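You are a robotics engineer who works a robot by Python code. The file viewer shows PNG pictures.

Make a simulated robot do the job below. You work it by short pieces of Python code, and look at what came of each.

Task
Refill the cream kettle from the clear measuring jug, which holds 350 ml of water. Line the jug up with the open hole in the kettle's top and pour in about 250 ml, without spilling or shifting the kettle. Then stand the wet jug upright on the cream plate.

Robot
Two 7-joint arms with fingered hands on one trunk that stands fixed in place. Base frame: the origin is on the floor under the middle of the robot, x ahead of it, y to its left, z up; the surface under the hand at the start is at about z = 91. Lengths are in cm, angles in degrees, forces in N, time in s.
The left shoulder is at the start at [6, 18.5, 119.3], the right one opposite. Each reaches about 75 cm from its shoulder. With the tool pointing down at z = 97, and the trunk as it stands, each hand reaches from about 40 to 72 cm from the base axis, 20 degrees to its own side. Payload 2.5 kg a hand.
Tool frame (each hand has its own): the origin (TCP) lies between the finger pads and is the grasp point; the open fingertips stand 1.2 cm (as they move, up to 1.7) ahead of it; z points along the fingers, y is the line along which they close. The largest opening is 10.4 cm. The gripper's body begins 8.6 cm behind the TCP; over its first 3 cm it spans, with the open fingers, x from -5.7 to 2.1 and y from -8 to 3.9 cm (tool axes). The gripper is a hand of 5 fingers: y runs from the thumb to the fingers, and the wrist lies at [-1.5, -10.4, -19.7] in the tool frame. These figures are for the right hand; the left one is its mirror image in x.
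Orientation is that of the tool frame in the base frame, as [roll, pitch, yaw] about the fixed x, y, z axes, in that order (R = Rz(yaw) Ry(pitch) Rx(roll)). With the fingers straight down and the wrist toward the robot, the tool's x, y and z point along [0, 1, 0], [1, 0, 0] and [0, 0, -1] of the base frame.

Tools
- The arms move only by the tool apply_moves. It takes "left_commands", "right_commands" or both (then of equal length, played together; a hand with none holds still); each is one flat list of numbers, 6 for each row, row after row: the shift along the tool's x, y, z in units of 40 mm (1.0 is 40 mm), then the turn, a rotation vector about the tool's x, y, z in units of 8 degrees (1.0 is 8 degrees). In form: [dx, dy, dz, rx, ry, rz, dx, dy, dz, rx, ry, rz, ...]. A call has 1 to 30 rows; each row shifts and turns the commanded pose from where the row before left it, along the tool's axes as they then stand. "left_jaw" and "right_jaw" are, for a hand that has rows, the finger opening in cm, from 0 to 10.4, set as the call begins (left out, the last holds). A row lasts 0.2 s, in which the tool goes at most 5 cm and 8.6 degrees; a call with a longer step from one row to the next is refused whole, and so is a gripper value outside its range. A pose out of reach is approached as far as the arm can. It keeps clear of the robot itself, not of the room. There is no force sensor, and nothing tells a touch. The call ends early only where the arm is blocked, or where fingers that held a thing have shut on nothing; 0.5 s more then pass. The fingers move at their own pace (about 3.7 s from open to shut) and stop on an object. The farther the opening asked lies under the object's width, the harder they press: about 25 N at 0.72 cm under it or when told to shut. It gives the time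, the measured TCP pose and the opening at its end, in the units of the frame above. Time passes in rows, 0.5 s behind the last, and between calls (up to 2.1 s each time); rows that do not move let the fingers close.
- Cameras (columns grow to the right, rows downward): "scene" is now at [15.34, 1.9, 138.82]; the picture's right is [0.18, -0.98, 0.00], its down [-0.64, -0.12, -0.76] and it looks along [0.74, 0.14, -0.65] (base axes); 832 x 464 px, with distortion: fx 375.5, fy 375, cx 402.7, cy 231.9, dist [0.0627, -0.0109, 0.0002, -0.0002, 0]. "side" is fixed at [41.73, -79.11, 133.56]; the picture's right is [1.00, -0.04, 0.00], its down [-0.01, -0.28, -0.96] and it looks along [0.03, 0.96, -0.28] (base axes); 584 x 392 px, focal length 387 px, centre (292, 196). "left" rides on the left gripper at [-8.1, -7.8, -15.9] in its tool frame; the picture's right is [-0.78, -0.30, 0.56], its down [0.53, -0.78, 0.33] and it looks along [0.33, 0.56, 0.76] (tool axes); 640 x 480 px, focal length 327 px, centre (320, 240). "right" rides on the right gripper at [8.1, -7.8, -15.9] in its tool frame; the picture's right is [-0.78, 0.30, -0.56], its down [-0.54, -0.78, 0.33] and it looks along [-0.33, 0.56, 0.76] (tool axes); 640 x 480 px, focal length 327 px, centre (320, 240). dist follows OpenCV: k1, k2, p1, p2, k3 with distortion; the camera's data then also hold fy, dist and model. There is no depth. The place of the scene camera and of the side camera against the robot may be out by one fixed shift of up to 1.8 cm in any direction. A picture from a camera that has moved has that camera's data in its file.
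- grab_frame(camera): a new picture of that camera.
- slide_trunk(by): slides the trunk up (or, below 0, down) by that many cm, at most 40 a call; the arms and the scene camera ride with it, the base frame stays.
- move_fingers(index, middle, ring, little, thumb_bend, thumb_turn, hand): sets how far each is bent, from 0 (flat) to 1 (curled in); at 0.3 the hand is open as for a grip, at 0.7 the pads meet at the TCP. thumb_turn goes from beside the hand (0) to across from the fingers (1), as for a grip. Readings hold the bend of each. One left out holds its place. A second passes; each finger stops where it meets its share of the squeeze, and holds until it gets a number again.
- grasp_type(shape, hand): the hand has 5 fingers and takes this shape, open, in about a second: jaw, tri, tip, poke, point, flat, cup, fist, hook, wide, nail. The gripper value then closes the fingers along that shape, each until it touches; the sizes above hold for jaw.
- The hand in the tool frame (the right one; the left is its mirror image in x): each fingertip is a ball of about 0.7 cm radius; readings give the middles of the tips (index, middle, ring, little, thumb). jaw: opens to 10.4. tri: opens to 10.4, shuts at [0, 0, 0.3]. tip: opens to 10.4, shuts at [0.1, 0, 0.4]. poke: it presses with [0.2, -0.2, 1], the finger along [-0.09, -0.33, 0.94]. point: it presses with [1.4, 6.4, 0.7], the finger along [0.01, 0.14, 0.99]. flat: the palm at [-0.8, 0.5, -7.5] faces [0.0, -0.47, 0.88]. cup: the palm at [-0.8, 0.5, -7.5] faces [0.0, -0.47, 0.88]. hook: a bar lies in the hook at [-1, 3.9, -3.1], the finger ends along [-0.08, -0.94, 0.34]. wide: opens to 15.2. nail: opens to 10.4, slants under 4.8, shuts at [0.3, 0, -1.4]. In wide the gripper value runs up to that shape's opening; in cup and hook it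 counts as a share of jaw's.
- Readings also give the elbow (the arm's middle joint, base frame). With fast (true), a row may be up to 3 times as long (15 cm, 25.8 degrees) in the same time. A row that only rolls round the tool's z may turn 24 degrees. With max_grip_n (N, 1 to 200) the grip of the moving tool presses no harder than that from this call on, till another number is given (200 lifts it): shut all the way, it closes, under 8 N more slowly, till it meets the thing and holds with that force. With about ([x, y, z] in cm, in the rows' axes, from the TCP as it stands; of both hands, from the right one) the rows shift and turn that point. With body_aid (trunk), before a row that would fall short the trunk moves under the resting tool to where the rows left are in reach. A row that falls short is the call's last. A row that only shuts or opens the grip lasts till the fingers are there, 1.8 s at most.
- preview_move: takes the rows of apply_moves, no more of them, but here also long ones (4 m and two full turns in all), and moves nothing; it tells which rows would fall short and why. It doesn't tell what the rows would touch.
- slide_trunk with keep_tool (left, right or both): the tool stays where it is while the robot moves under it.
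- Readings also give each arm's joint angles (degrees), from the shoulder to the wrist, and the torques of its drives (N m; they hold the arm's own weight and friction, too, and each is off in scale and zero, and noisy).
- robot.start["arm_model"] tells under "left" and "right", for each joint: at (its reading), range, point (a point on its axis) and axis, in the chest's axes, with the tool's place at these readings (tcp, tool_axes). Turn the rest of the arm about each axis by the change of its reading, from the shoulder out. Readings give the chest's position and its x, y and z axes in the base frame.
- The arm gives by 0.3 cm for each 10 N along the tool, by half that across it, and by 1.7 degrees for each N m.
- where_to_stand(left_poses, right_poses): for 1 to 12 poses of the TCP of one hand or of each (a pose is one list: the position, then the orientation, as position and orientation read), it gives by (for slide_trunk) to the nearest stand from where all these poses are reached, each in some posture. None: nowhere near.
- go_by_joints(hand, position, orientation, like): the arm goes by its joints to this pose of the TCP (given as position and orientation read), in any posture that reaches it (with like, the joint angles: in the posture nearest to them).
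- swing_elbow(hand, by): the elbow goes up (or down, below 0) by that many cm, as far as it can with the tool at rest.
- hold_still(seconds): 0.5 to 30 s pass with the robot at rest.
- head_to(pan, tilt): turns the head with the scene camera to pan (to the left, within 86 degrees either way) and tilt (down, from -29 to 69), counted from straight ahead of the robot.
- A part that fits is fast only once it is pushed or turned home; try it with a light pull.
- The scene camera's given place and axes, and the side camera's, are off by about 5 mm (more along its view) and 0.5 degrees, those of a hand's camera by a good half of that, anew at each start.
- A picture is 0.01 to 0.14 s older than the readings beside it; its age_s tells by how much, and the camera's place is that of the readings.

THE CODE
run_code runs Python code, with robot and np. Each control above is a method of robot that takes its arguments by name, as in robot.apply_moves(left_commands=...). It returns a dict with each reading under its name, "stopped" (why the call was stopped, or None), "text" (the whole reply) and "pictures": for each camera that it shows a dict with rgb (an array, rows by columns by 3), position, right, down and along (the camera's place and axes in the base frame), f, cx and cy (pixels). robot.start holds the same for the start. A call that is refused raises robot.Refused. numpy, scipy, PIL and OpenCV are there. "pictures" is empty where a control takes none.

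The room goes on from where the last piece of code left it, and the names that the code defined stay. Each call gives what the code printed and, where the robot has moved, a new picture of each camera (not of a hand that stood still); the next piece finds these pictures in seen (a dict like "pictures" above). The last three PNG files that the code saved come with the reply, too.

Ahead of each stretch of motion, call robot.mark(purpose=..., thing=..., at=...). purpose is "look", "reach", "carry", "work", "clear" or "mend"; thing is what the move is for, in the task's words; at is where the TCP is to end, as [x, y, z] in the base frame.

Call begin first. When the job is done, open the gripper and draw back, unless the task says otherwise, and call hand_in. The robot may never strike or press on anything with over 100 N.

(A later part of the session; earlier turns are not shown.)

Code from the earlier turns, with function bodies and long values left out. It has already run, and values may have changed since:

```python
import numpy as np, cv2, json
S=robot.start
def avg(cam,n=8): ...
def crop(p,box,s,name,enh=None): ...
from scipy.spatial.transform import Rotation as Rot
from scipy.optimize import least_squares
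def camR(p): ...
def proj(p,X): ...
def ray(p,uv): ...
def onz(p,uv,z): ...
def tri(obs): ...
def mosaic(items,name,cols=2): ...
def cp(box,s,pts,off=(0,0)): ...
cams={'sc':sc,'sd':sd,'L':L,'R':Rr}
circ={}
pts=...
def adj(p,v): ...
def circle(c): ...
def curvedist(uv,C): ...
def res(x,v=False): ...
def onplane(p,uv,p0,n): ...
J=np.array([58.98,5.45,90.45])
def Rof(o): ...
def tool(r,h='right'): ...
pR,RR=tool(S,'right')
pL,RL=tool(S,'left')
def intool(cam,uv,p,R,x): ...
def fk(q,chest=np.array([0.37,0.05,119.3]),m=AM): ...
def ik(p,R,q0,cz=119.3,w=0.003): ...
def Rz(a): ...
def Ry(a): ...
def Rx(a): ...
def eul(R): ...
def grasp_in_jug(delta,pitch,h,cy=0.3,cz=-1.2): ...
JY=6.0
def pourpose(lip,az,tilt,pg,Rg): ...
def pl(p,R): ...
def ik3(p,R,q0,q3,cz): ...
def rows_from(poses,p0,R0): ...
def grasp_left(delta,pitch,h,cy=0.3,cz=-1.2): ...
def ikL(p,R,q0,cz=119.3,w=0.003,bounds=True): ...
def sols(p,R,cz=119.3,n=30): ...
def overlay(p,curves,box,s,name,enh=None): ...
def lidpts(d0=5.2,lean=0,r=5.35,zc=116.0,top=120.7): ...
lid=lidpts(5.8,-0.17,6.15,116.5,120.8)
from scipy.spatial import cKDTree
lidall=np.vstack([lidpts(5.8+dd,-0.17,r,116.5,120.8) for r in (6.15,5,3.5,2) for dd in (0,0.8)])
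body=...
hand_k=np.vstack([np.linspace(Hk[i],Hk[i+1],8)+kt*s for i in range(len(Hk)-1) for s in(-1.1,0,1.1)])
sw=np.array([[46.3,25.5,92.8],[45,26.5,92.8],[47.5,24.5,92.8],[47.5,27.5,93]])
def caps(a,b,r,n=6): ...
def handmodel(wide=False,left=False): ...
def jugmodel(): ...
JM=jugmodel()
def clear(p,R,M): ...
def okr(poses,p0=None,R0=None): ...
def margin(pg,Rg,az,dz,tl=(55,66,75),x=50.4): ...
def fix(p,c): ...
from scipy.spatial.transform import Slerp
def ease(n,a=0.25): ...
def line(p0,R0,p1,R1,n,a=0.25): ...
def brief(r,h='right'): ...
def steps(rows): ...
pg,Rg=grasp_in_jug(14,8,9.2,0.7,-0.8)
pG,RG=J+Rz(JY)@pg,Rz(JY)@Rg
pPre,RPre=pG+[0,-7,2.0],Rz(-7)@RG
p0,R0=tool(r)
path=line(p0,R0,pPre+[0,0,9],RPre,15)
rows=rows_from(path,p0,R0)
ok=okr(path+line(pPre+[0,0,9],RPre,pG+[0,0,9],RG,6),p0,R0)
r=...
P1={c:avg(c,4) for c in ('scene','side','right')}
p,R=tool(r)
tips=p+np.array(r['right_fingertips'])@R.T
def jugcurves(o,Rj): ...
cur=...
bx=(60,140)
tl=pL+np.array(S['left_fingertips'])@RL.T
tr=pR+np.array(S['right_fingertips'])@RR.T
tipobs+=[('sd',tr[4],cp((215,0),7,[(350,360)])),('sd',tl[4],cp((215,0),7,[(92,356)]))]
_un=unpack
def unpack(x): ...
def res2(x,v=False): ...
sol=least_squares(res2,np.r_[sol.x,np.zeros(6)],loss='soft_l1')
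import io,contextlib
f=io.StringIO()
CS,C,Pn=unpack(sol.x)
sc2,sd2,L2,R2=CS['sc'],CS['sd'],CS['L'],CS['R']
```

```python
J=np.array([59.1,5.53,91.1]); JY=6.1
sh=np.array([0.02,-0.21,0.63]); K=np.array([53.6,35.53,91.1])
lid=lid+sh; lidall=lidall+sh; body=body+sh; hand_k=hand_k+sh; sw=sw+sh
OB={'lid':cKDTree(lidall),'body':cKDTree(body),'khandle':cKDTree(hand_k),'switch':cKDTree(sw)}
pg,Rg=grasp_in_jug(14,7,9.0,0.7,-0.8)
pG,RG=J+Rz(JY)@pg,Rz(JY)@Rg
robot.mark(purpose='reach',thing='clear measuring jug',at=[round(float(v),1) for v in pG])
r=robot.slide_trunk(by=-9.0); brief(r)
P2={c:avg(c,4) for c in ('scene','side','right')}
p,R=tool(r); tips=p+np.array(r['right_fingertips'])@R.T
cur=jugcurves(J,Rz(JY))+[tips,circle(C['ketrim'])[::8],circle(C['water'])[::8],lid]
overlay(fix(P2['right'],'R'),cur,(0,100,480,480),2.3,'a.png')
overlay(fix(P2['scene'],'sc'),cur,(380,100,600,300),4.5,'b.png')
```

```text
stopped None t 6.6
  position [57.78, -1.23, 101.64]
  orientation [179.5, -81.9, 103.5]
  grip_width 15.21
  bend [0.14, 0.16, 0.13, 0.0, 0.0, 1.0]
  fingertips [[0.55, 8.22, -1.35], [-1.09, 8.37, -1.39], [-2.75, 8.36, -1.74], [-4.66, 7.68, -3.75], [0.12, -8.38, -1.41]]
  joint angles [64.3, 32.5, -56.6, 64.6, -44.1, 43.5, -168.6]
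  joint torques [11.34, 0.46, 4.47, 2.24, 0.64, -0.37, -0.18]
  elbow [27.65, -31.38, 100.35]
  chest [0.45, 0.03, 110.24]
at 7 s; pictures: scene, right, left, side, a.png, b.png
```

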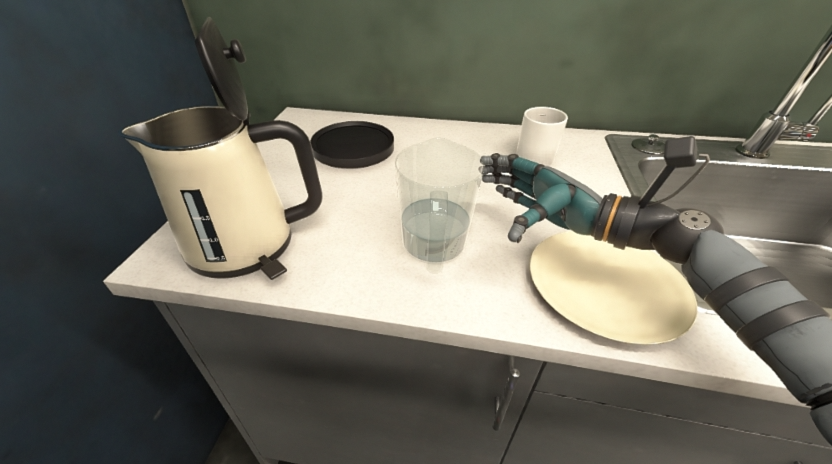

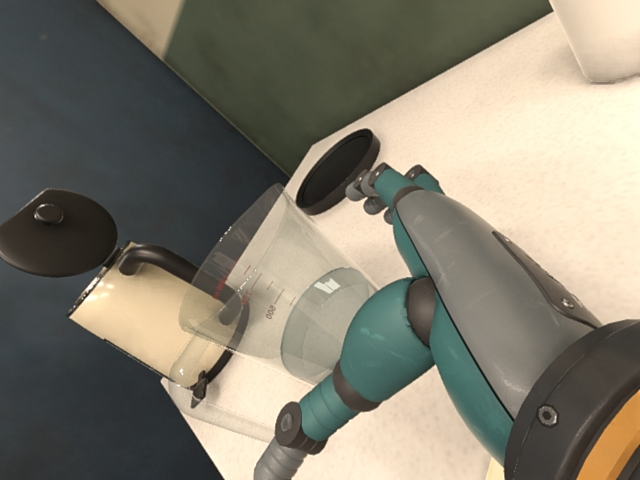

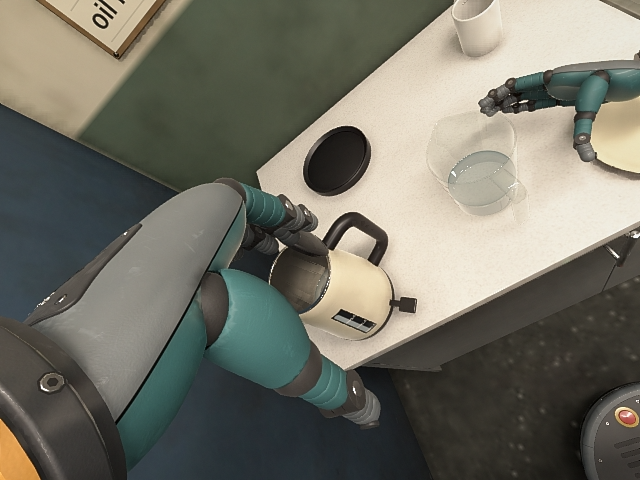

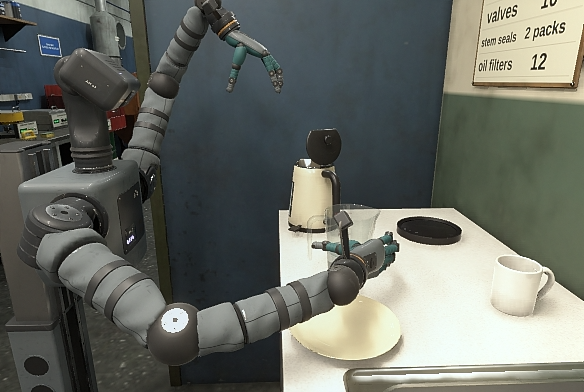

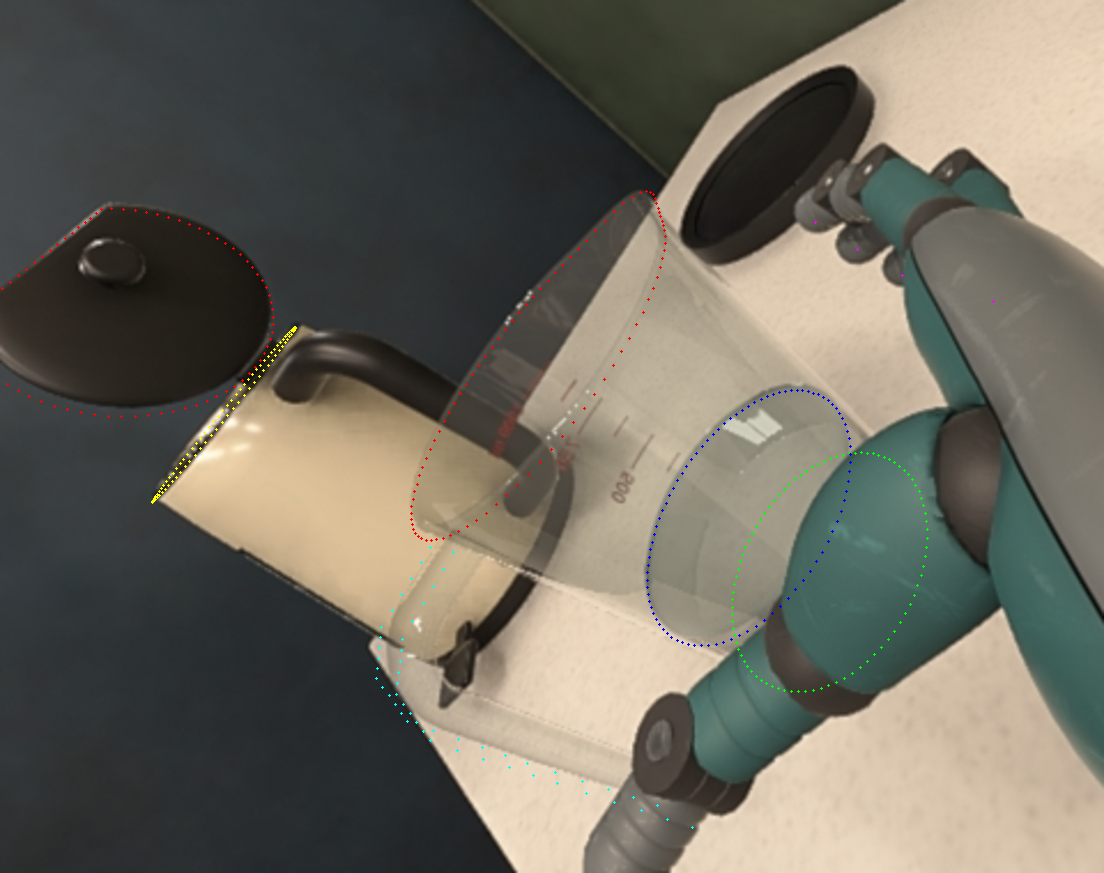

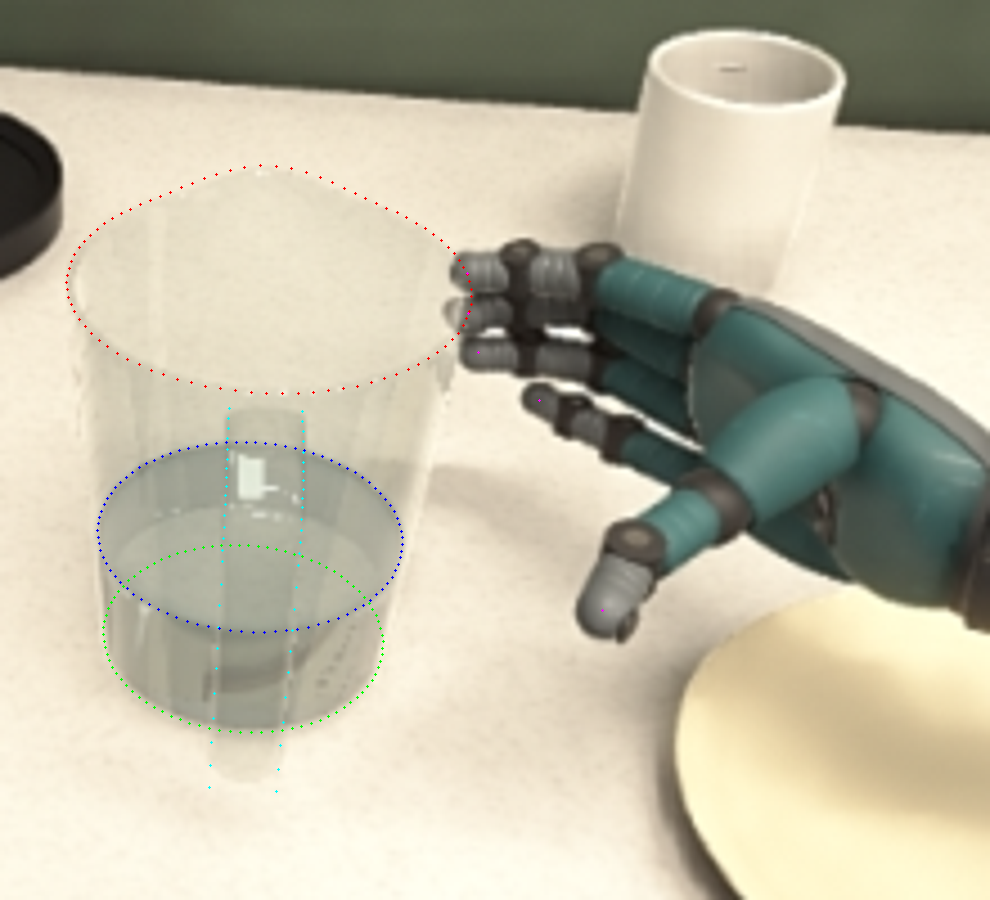

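```python
p0,R0=tool(r)
path=line(p0,R0,pG,RG,8,0.35)
ok=okr(path,p0,R0); print(ok,pG,eul(RG))
if ok[0]:
    r=robot.apply_moves(right_commands=rows_from(path,p0,R0)); brief(r)
    P3={c:avg(c,4) for c in ('scene','right','left')}; r3=r
    p,R=tool(r); tips=p+np.array(r['right_fingertips'])@R.T
    cur=jugcurves(J,Rz(JY))+[tips,circle(C['ketrim'])[::8],circle(C['water'])[::8],lid]
    overlay(fix(P3['right'],'R'),cur,(0,100,480,480),2.3,'a.png')
    overlay(fix(P3['scene'],'sc'),cur,(380,100,600,300),4.5,'b.png')
    overlay(fix(P3['left'],'L'),cur,(410,70,590,240),5,'c.png')
```

```text
(True, 'every row is in reach') [ 58.17   6.04 100.  ] [-180.   -83.   110.1]
stopped None t 8.7
  position [58.43, 6.13, 99.7]
  orientation [-178.7, -83.2, 108.5]
  grip_width 15.21
  bend [0.14, 0.16, 0.13, 0.0, 0.0, 1.0]
  fingertips [[0.55, 8.22, -1.35], [-1.09, 8.37, -1.39], [-2.75, 8.36, -1.74], [-4.66, 7.68, -3.75], [0.12, -8.38, -1.41]]
  joint angles [62.3, 12.6, -41.3, 46.9, -60.3, 55.1, -171.4]
  joint torques [12.94, -0.01, 2.62, 3.95, 0.88, -0.36, -0.12]
  elbow [30.1, -23.22, 99.38]
  chest [0.45, 0.02, 110.22]
at 9 s; pictures: scene, right, side, a.png, b.png, c.png
```

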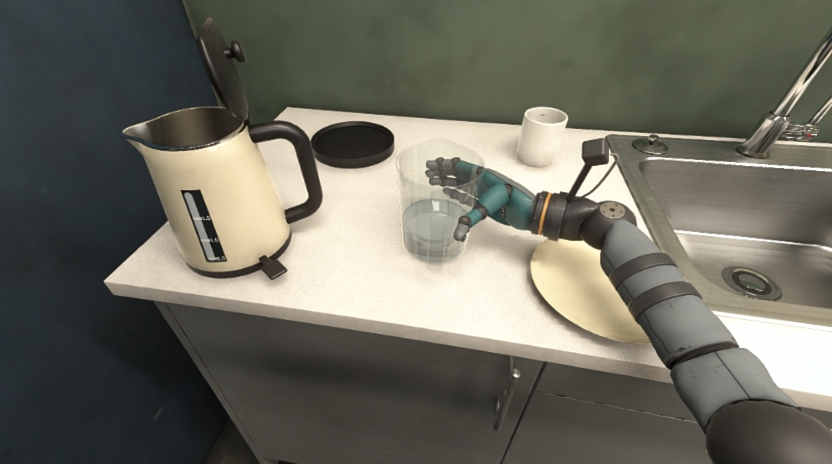

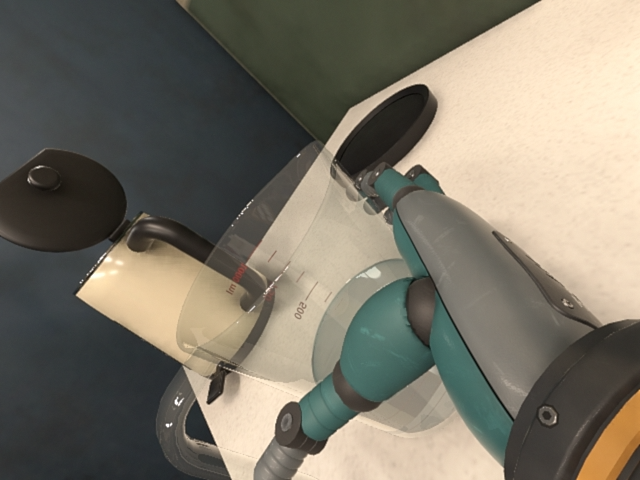

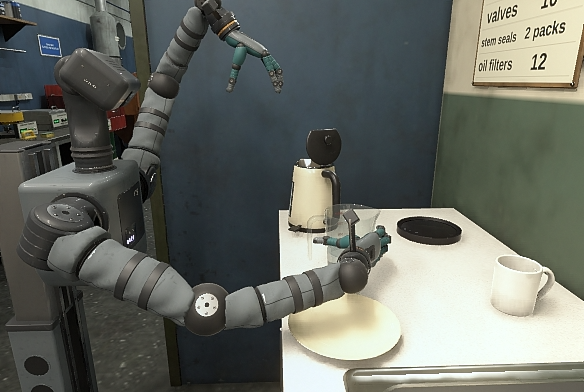

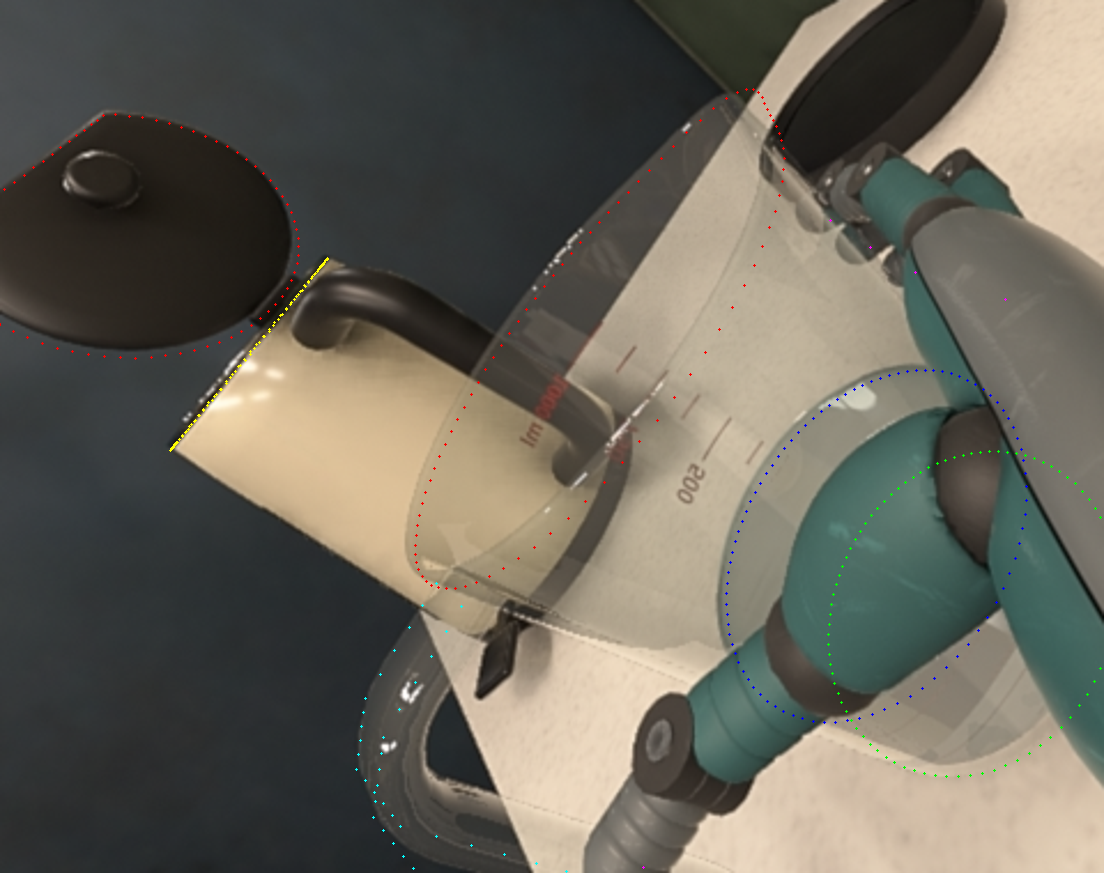

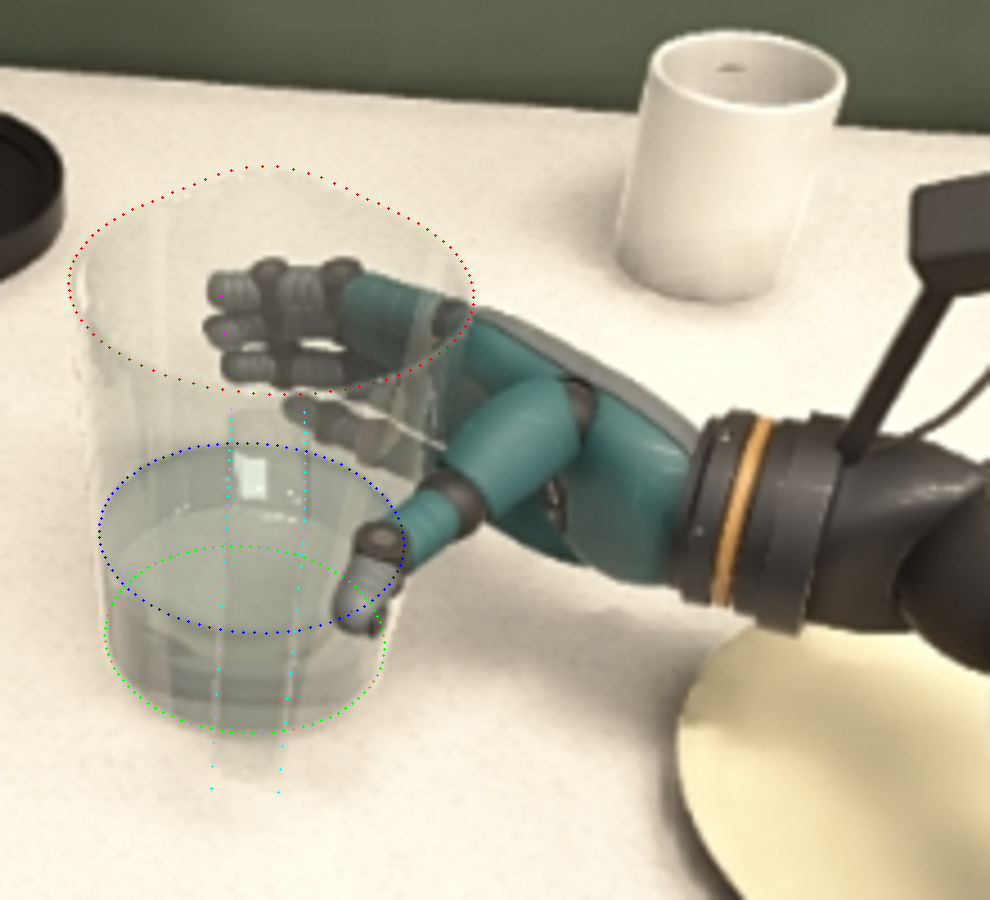

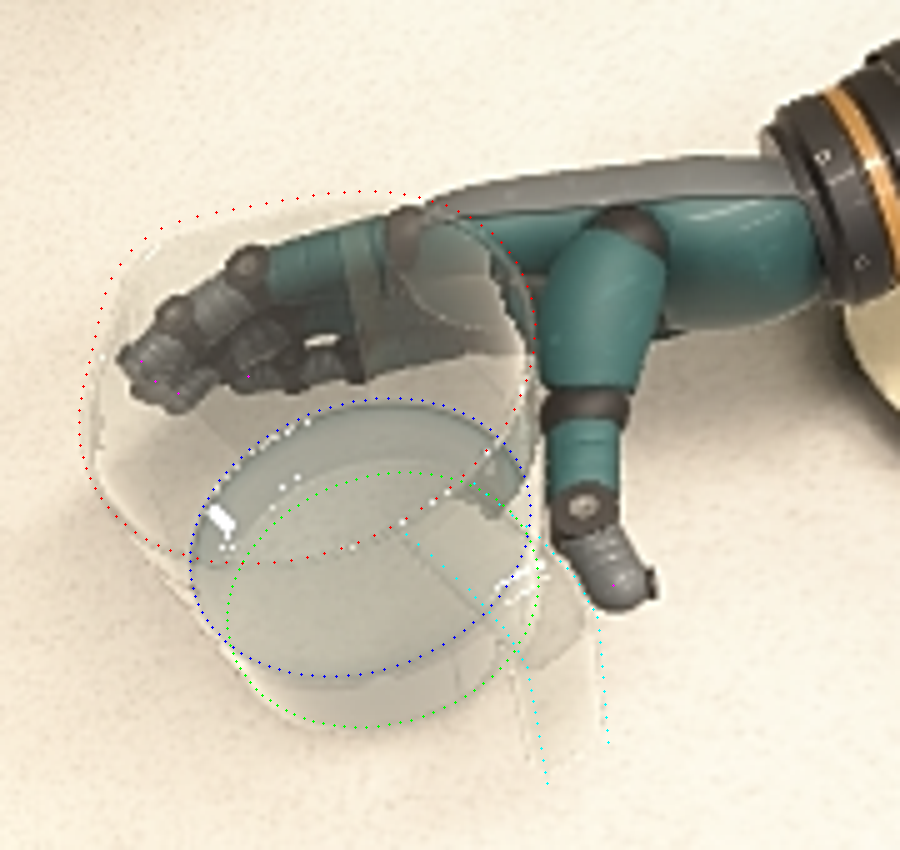

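```python
r=robot.apply_moves(right_commands=[0]*6,right_jaw=6.0); brief(r)
P4={c:avg(c,4) for c in ('scene','right','left')}; r4=r
p,R=tool(r); tips=p+np.array(r['right_fingertips'])@R.T
tj=(tips-J)@Rz(JY); print(np.c_[np.hypot(tj[:,0],tj[:,1]),np.degrees(np.arctan2(tj[:,1],tj[:,0])),tj[:,2]])
cur=jugcurves(J,Rz(JY))+[tips,circle(C['ketrim'])[::8],circle(C['water'])[::8],lid]
overlay(fix(P4['right'],'R'),cur,(0,100,480,480),2.3,'a.png')
overlay(fix(P4['scene'],'sc'),cur,(380,100,600,300),4.5,'b.png')
overlay(fix(P4['left'],'L'),cur,(410,70,590,240),5,'c.png')
```

```text
stopped None t 10.3
  position [58.44, 6.08, 99.71]
  orientation [178.7, -83.5, 111.4]
  grip_width 11.61
  bend [0.27, 0.29, 0.29, 0.32, 0.17, 0.98]
  fingertips [[0.63, 6.65, -0.14], [-1.13, 6.22, 0.12], [-2.77, 6.16, -0.07], [-4.3, 5.73, -1.83], [0.01, -6.46, -0.1]]
  joint angles [62.2, 12.4, -41.0, 46.5, -59.8, 55.4, -172.0]
  joint torques [12.65, -0.23, 2.86, 4.56, 0.97, -0.05, 0.05]
  elbow [30.48, -23.3, 99.31]
  chest [0.48, 0.01, 110.22]
[[   6.25   20.21    9.27]
 [   5.84   21.24    7.49]
 [   5.75   17.6     5.88]
 [   5.53   -2.38    4.56]
 [   6.92 -171.34    8.61]]
at 10 s; pictures: scene, right, side, a.png, b.png, c.png
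```

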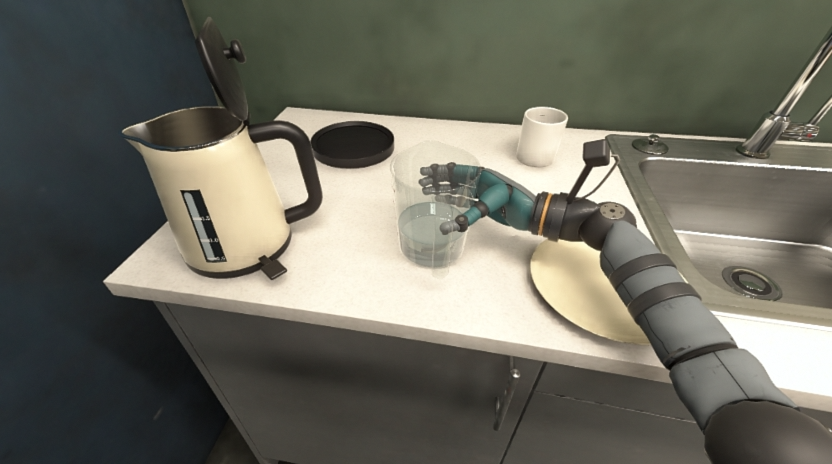

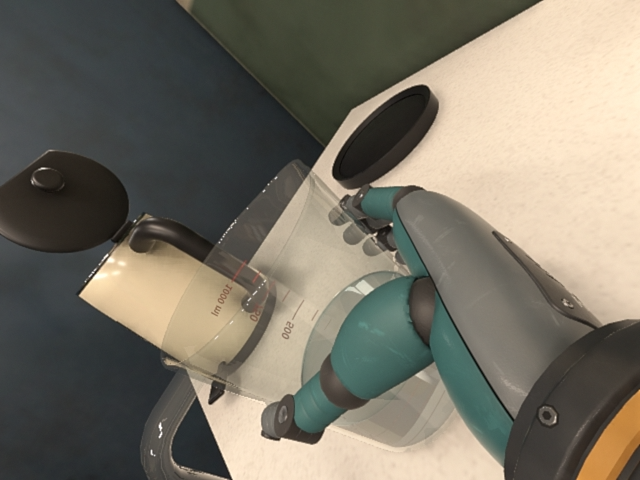

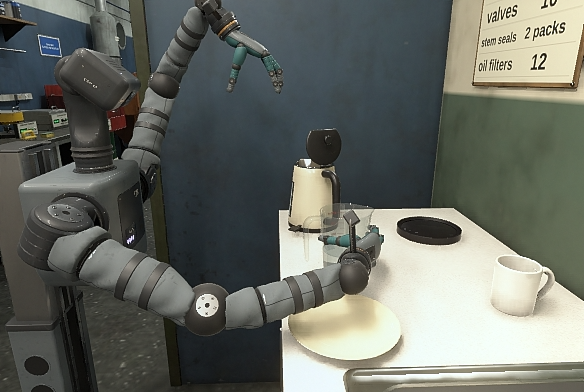

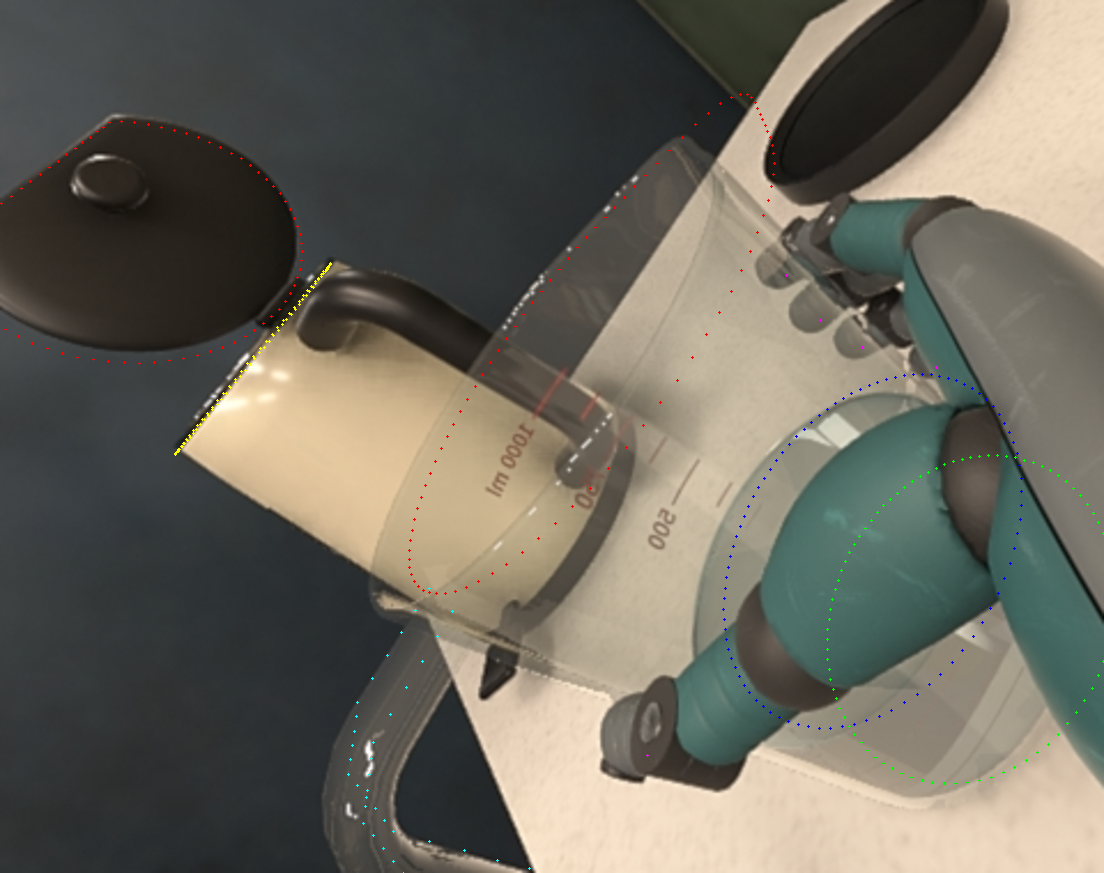

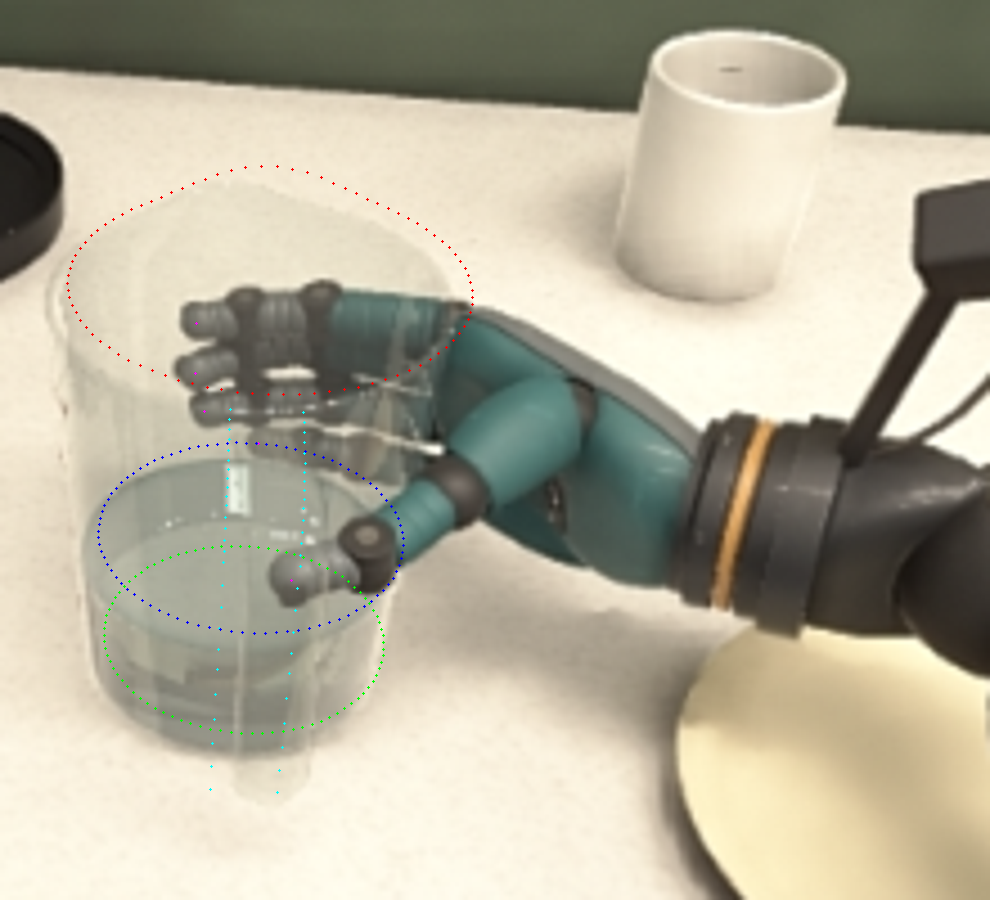

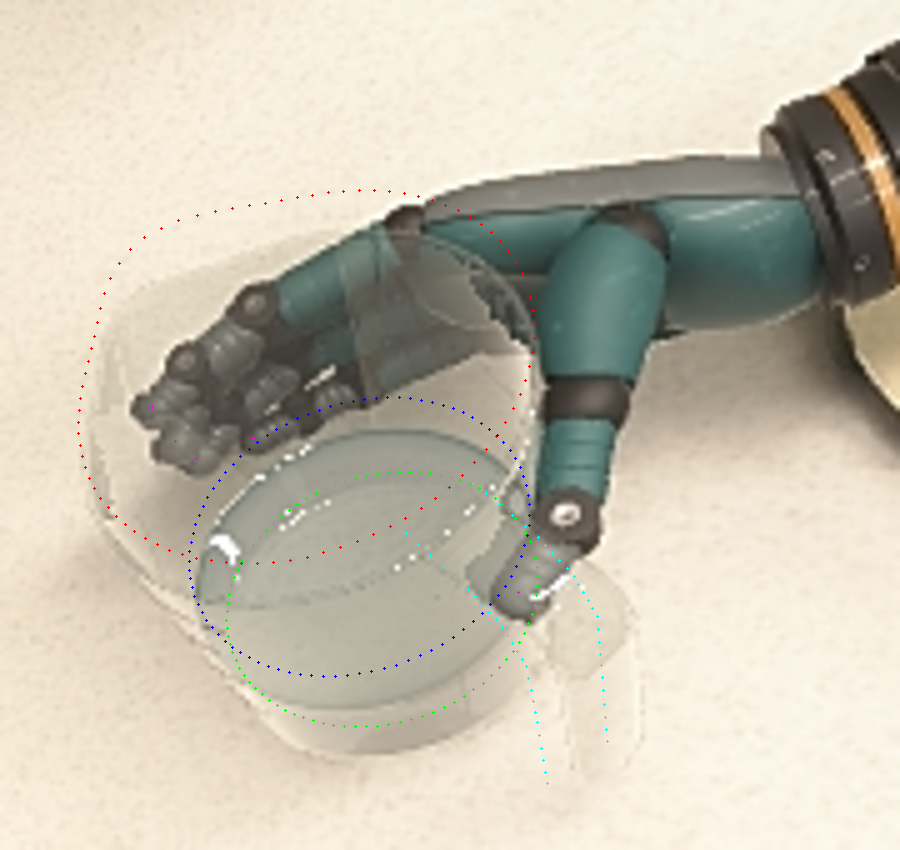

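```python
robot.mark(purpose='carry',thing='clear measuring jug',at=[42.0,36.0,119.0])
r=robot.slide_trunk(by=3.0); brief(r)
P5={c:avg(c,4) for c in ('scene','right','left','side')}; r5=r
crop(P5['right'],(110,130,480,480),2.8,'a.png')
crop(P5['scene'],(380,125,500,290),6,'b.png')
crop(P5['left'],(420,100,550,235),7,'c.png')
```

```text
stopped None t 11.4
  position [58.37, 6.16, 102.67]
  orientation [-177.8, -83.1, 107.8]
  grip_width 11.4
  bend [0.25, 0.27, 0.28, 0.32, 0.38, 0.97]
  fingertips [[0.61, 6.83, -0.27], [-1.25, 6.36, 0.09], [-2.75, 6.4, -0.13], [-4.36, 5.62, -1.93], [0.04, -6.18, -0.03]]
  joint angles [62.2, 12.5, -41.4, 46.6, -59.8, 55.3, -171.8]
  joint torques [15.58, -0.89, 4.14, 5.21, 1.88, -0.59, 0.11]
  elbow [30.35, -23.22, 102.33]
  chest [0.66, 0.07, 113.35]
at 11 s; pictures: scene, right, left, side, a.png, b.png, c.png
```

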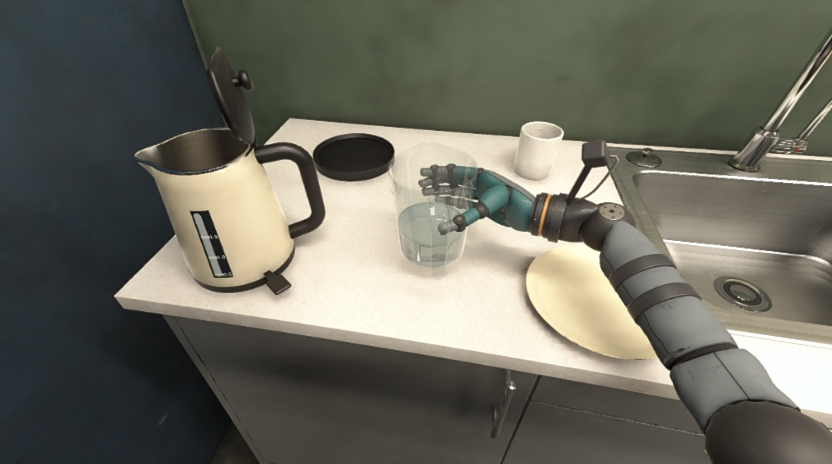

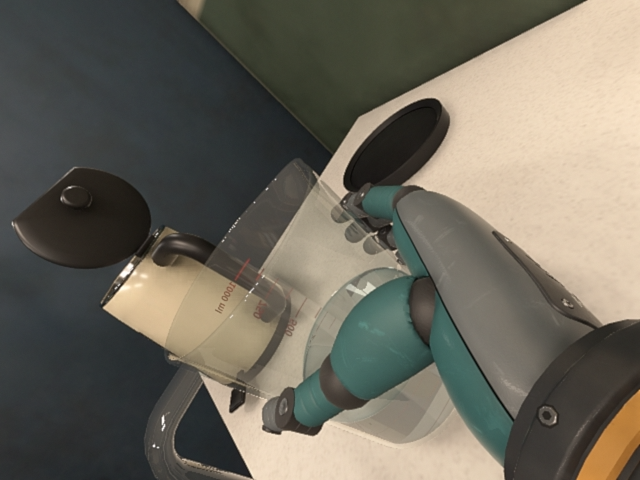

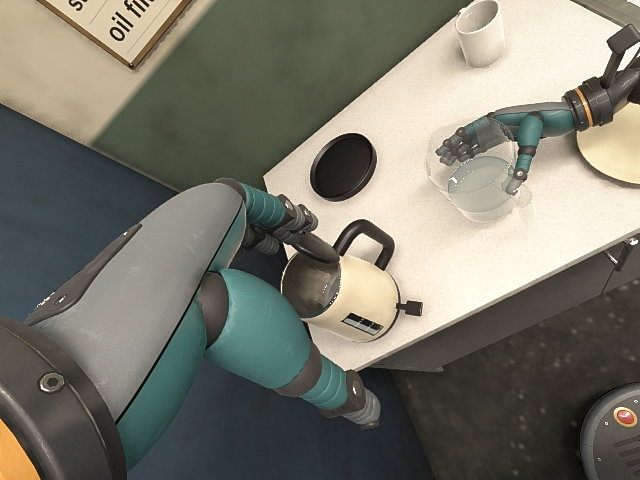

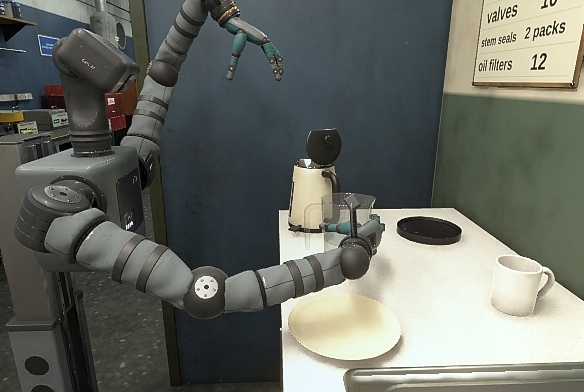

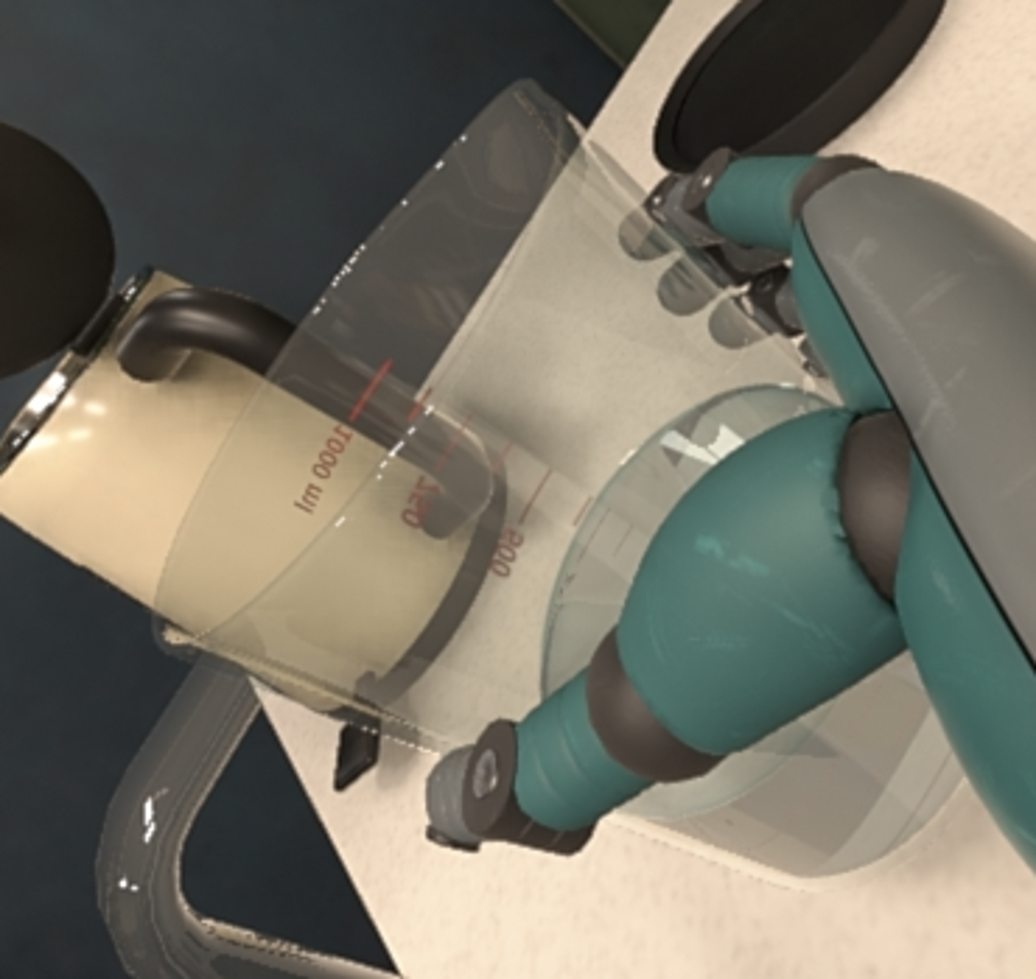

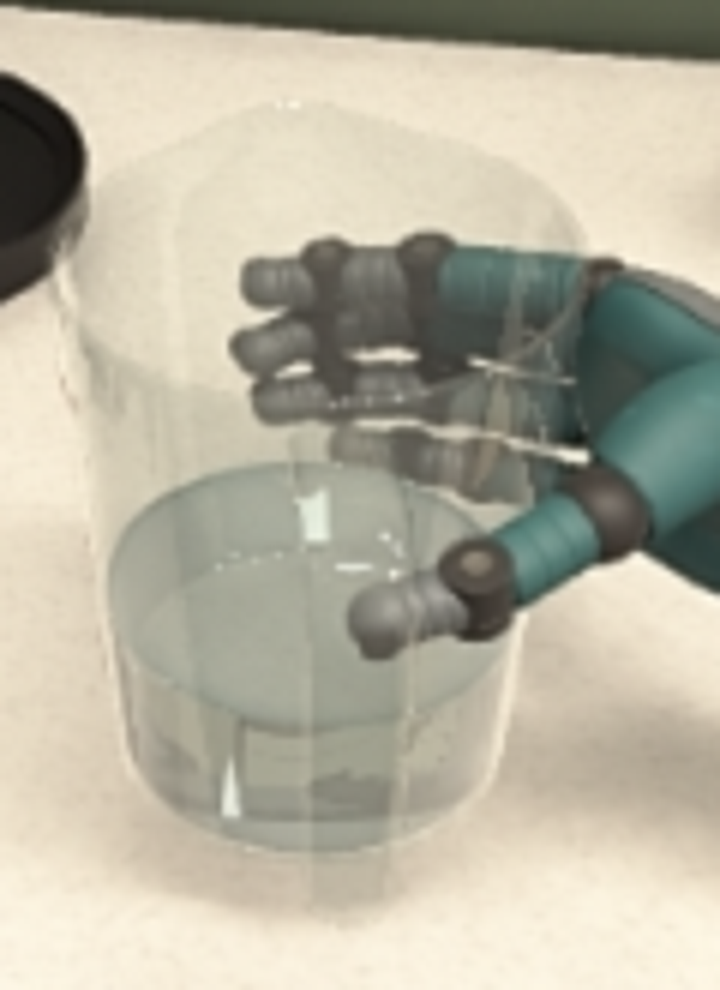

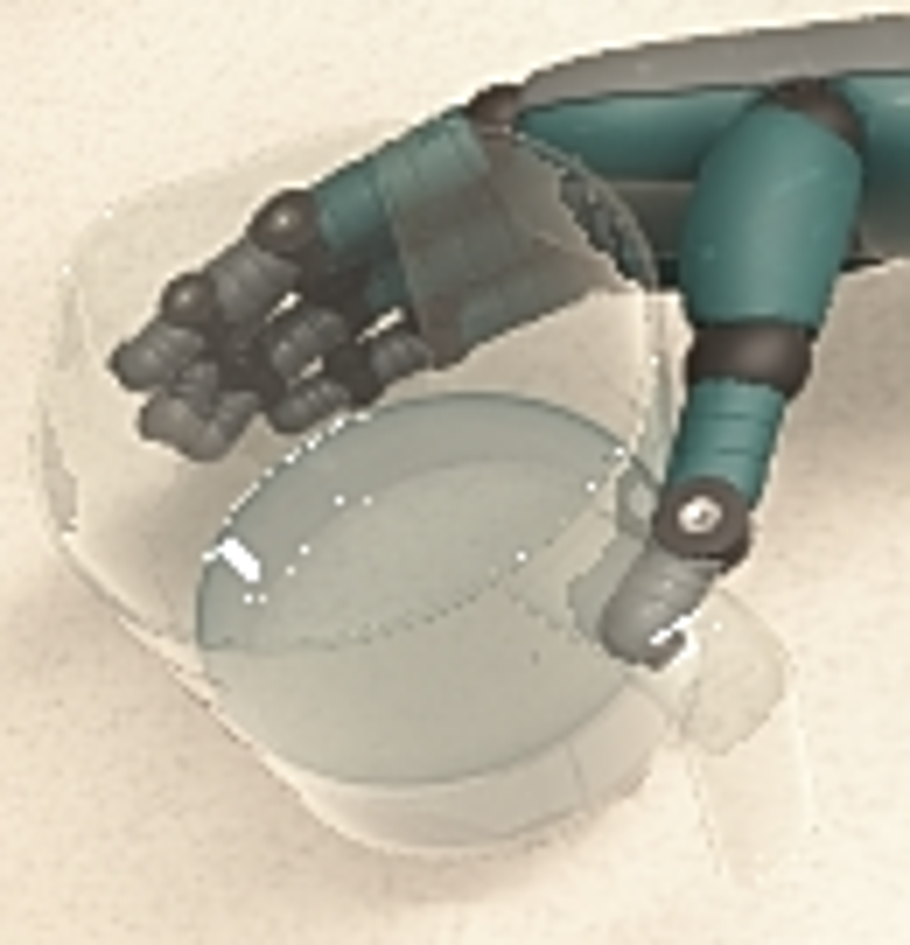

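```python
A_=np.linspace(-np.pi,np.pi,721)
def rimc(s):
    Rr_,Hh,amp,w,dip=s[:5]; b=np.exp(-(A_/w)**2); rr=Rr_+amp*b
    return np.c_[rr*np.cos(A_),rr*np.sin(A_),Hh-dip*b]
def botc(s): return np.c_[s[5]*np.cos(A_),s[5]*np.sin(A_),np.full(721,0.28)]
def waterc(s,o,Rj,zw):
    # waterline on the inner wall (plain cone)
    r0,k=s[6],s[7]; u=np.c_[np.cos(A_),np.sin(A_),0*A_]; n=Rj[2]
    h=(zw-o[2]-r0*(u@n))/(k*(u@n)+n[2]); return o+(u*(r0+k*h)[:,None]+np.outer(h,[0,0,1]))@Rj.T
c5={'R':fix(P5['right'],'R'),'sc':fix(P5['scene'],'sc'),'L':fix(P5['left'],'L')}
obs5=[('R','rim',cp((110,130),2.8,[(155,610),(175,535),(215,455),(265,378),(320,307),(350,266),(405,203),(462,139),(525,79),(570,115),(578,150),(500,305),(425,410),(395,452),(340,521),(270,590),(215,632),(175,648)])),
('R','bot',cp((110,130),2.8,[(820,880),(880,860),(945,770)])),
('R','wat',cp((110,130),2.8,[(541,680),(560,570),(625,460),(700,402),(770,383),(700,810)])),
('sc','rim',cp((380,125),6,[(50,275),(90,185),(200,138),(290,102),(400,128),(500,165),(585,250),(540,340),(480,378),(370,404),(220,390),(130,355)])),
('sc','bot',cp((380,125),6,[(320,850),(200,825),(440,825)])),
('sc','wat',cp((380,125),6,[(108,590),(320,461),(320,733),(180,490),(180,697),(460,695)])),
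('L','rim',cp((420,100),7,[(30,440),(68,270),(108,212),(250,160),(420,122),(600,190),(655,300),(655,358),(618,453),(590,486),(522,556),(400,622),(270,652),(130,625),(65,550)])),
('L','bot',cp((420,100),7,[(450,852),(350,828),(600,808)])),
('L','wat',cp((420,100),7,[(196,620),(470,391),(390,783),(300,447),(600,428),(270,750),(540,745)]))]
hobs=[('sc',cp((380,125),6,[(349,440),(357,600),(355,740),(348,890)])),('L',cp((420,100),7,[(545,570),(745,725),(772,860)]))]
stat=[(CS[c],'rim',uv) for c,uv in circ['jugrim'][1].items()]+[(CS[c],'wat',uv) for c,uv in circ['water'][1].items()]+[(CS[c],'bot',uv) for c,uv in circ['jugbot'][1].items()]
stat+=[(CS['sc'],'rim',cp((370,170),6,[(390,110),(300,148),(480,147)])),(CS['sd'],'rim',cp((295,195),10,[(858,160),(700,110),(780,135),(780,222)])),(CS['L'],'rim',cp((430,130),8,[(190,172),(300,148),(135,290)])),(CS['R'],'rim',cp((70,170),7,[(605,97),(450,90),(680,205)]))]
def rj(x,v=False):
    o=x[:3];Rj=Rot.from_rotvec(np.radians(x[3:6])).as_matrix();zw=x[6];s=x[7:15];zw0=x[15];r=[]
    cs={c:adj(c5[c],np.r_[x[16+3*i:19+3*i],0,0,0]) for i,c in enumerate(c5)}
    r+=list(x[16:25]/0.15)
    for c,k,uv in obs5:
        W={'rim':lambda:o+rimc(s)@Rj.T,'bot':lambda:o+botc(s)@Rj.T,'wat':lambda:waterc(s,o,Rj,zw)}[k]()
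        e=curvedist(uv,proj(cs[c],W)); r+=list(e/(1.0 if c=='R' else .5))
        if v: print(c,k,e)
    for cam,k,uv in stat:
        W={'rim':lambda:J+rimc(s)@Rz(JY).T,'bot':lambda:J+botc(s),'wat':lambda:waterc(s,J,np.eye(3),zw0)}[k]()
        r+=list(curvedist(uv,proj(cam,W))/.5)
    hp=np.array([[-5.8,13.6],[-8.2,13.7],[-9.3,13.1],[-9.9,11.8],[-9.8,7.9],[-9.5,2.0]]); hd=np.vstack([np.linspace([hp[i,0],0,hp[i,1]],[hp[i+1,0],0,hp[i+1,1]],30,endpoint=False) for i in range(5)])
    for c,uv in hobs:
        e=curvedist(uv,proj(cs[c],o+hd@Rj.T)); r+=list(e/1.0)
        if v: print('handle',c,e)
    r.append((s[7]-(s[0]-s[5])/14.1)/0.003)
    return np.array(r)
sj=least_squares(rj,np.r_[58.5,6.1,94,0,0,12,99,5.92,14.45,1.4,.38,0.2,4.87,4.72,0.073,96,np.zeros(9)],loss='soft_l1')
rj(sj.x,True); print(sj.x)
oJ,RJ=sj.x[:3],Rot.from_rotvec(np.radians(sj.x[3:6])).as_matrix(); SH=sj.x[7:15]; print(eul(RJ),np.round(SH,3).tolist())
p,R=tool(r5); pg=RJ.T@(p-oJ); Rg=RJ.T@R; print(pg,'\n',Rg,'delta',np.degrees(np.arctan2(Rg[1,2],Rg[0,2]))-90)
tj=(p+np.array(r5['right_fingertips'])@R.T-oJ)@RJ; print(np.c_[np.hypot(tj[:,0],tj[:,1]),np.degrees(np.arctan2(tj[:,1],tj[:,0])),tj[:,2]])
```

```text
R rim [ 0.01  0.68  0.73  0.03 -1.2  -0.52 -0.46  0.36 -0.16  0.16  3.62  0.65 -1.03 -0.54  0.21 -0.16 -0.01  0.83]
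R bot [ 0.44 -0.22 -7.74]
R wat [-0.73 -0.15  0.81  0.72  0.64  0.63]
sc rim [ 0.05  0.9   0.05  0.15  0.25 -0.85 -0.77 -0.38  0.61  0.81 -0.4  -1.15]
sc bot [-0.93 -0.59  0.35]
sc wat [-0.15  0.42  1.5  -0.12  1.28  0.69]
L rim [ 0.08 -0.04 -0.09  0.15 -0.11 -0.69 -0.08  0.38  0.42 -0.18  0.08 -0.18  0.45  0.86 -1.03]
L bot [ 0.16 -0.3   0.78]
L wat [ 0.02  0.38 -0.76  0.33 -0.29 -0.53 -0.92]
handle sc [-1.15  0.02 -0.21  0.04]
handle L [ 2.66 -0.24  0.46]
[58.24  5.9  93.94 -2.24  0.79 11.69 98.9   5.93 14.4   1.17 -0.25 -0.03  4.8   4.69  0.08 95.98 -0.04 -0.06 -0.13  0.04  0.11  0.01  0.   -0.03
  0.11]
[-2.15  1.01 11.67] [5.934, 14.401, 1.173, -0.252, -0.028, 4.796, 4.689, 0.081]
[ 0.02 -0.1   8.74] 
 [[-0.03  0.99 -0.14]
 [ 0.08  0.14  0.99]
 [ 1.    0.02 -0.09]] delta 8.192144863871192
[[   6.83    5.65    9.49]
 [   6.39    7.25    7.6 ]
 [   6.47    4.18    6.13]
 [   6.19  -14.48    4.66]
 [   6.17 -170.57    8.67]]
at 11 s; pictures: none, as the robot has not moved
```

```python
r=robot.slide_trunk(by=12.5); brief(r); r6=r
P6={c:avg(c,4) for c in ('scene','right','left')}
LIP=np.array([7.2,0,14.4])
p0,R0=tool(r)
HM=handmodel()
def jugpose(lip,az,t,side=0):
    Rj=Rz(az)@Ry(t)@Rz(side); return np.array(lip)-Rj@LIP,Rj
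def toolof(o,Rj): return o+Rj@pg,Rj@Rg
def jugof(p,R): Rj=R@Rg.T; return p-Rj@pg,Rj
for az in (-4,2):
  for y in (36.0,36.8,37.5):
    ps=[toolof(*jugpose([50.6,y,z],az,t)) for t,z in((48,116.3),(60,115),(68,114.4),(75,114))]
    ok=okr([(np.array([45,20,119]),R0)]+ps,p0,R0)
    print(az,y,ok[1][:110],[(clear(*q,HM)['lid'],clear(*q,HM)['body'],clear(*jugof(*q),JM)['lid']) for q in ps])
crop(P6['right'],(110,130,480,480),2.8,'a.png')
```

```text
stopped None t 13.5
  position [58.44, 6.08, 115.31]
  orientation [-178.6, -83.2, 108.7]
  grip_width 11.29
  bend [0.26, 0.28, 0.29, 0.32, 0.38, 0.98]
  fingertips [[0.55, 6.62, -0.18], [-1.21, 6.39, 0.21], [-2.74, 6.09, -0.01], [-4.36, 5.62, -1.93], [-0.09, -6.27, 0.01]]
  joint angles [62.1, 12.5, -41.1, 46.8, -60.1, 55.4, -171.6]
  joint torques [15.53, -0.65, 4.12, 5.38, 1.88, -0.51, 0.09]
  elbow [30.06, -23.2, 114.35]
  chest [0.61, 0.14, 125.81]
-4 36.0 every row is in reach [(3.6, 1.2, 3.5), (3.5, 1.3, 3.0), (3.3, 1.4, 2.6), (3.1, 1.5, 2.2)]
-4 36.8 every row is in reach [(3.7, 1.2, 4.1), (3.6, 1.3, 3.6), (3.4, 1.3, 3.2), (3.2, 1.4, 2.7)]
-4 37.5 right hand would fall short: row 2 (row 2: the arm would meet the robot's body; short by 0.8 cm and 2.0 degree [(3.8, 1.1, 4.6), (3.8, 1.2, 4.1), (3.6, 1.2, 3.7), (3.3, 1.4, 3.2)]
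2 36.0 every row is in reach [(2.8, 1.2, 3.0), (2.8, 1.3, 2.5), (2.6, 1.3, 2.1), (2.3, 1.5, 1.6)]
2 36.8 every row is in reach [(2.8, 1.1, 3.5), (2.8, 1.2, 3.0), (2.6, 1.2, 2.6), (2.3, 1.3, 2.2)]
2 37.5 every row is in reach [(2.9, 0.9, 4.0), (2.9, 1.1, 3.6), (2.7, 1.1, 3.1), (2.4, 1.3, 2.7)]
at 13 s; pictures: scene, right, left, side, a.png
```

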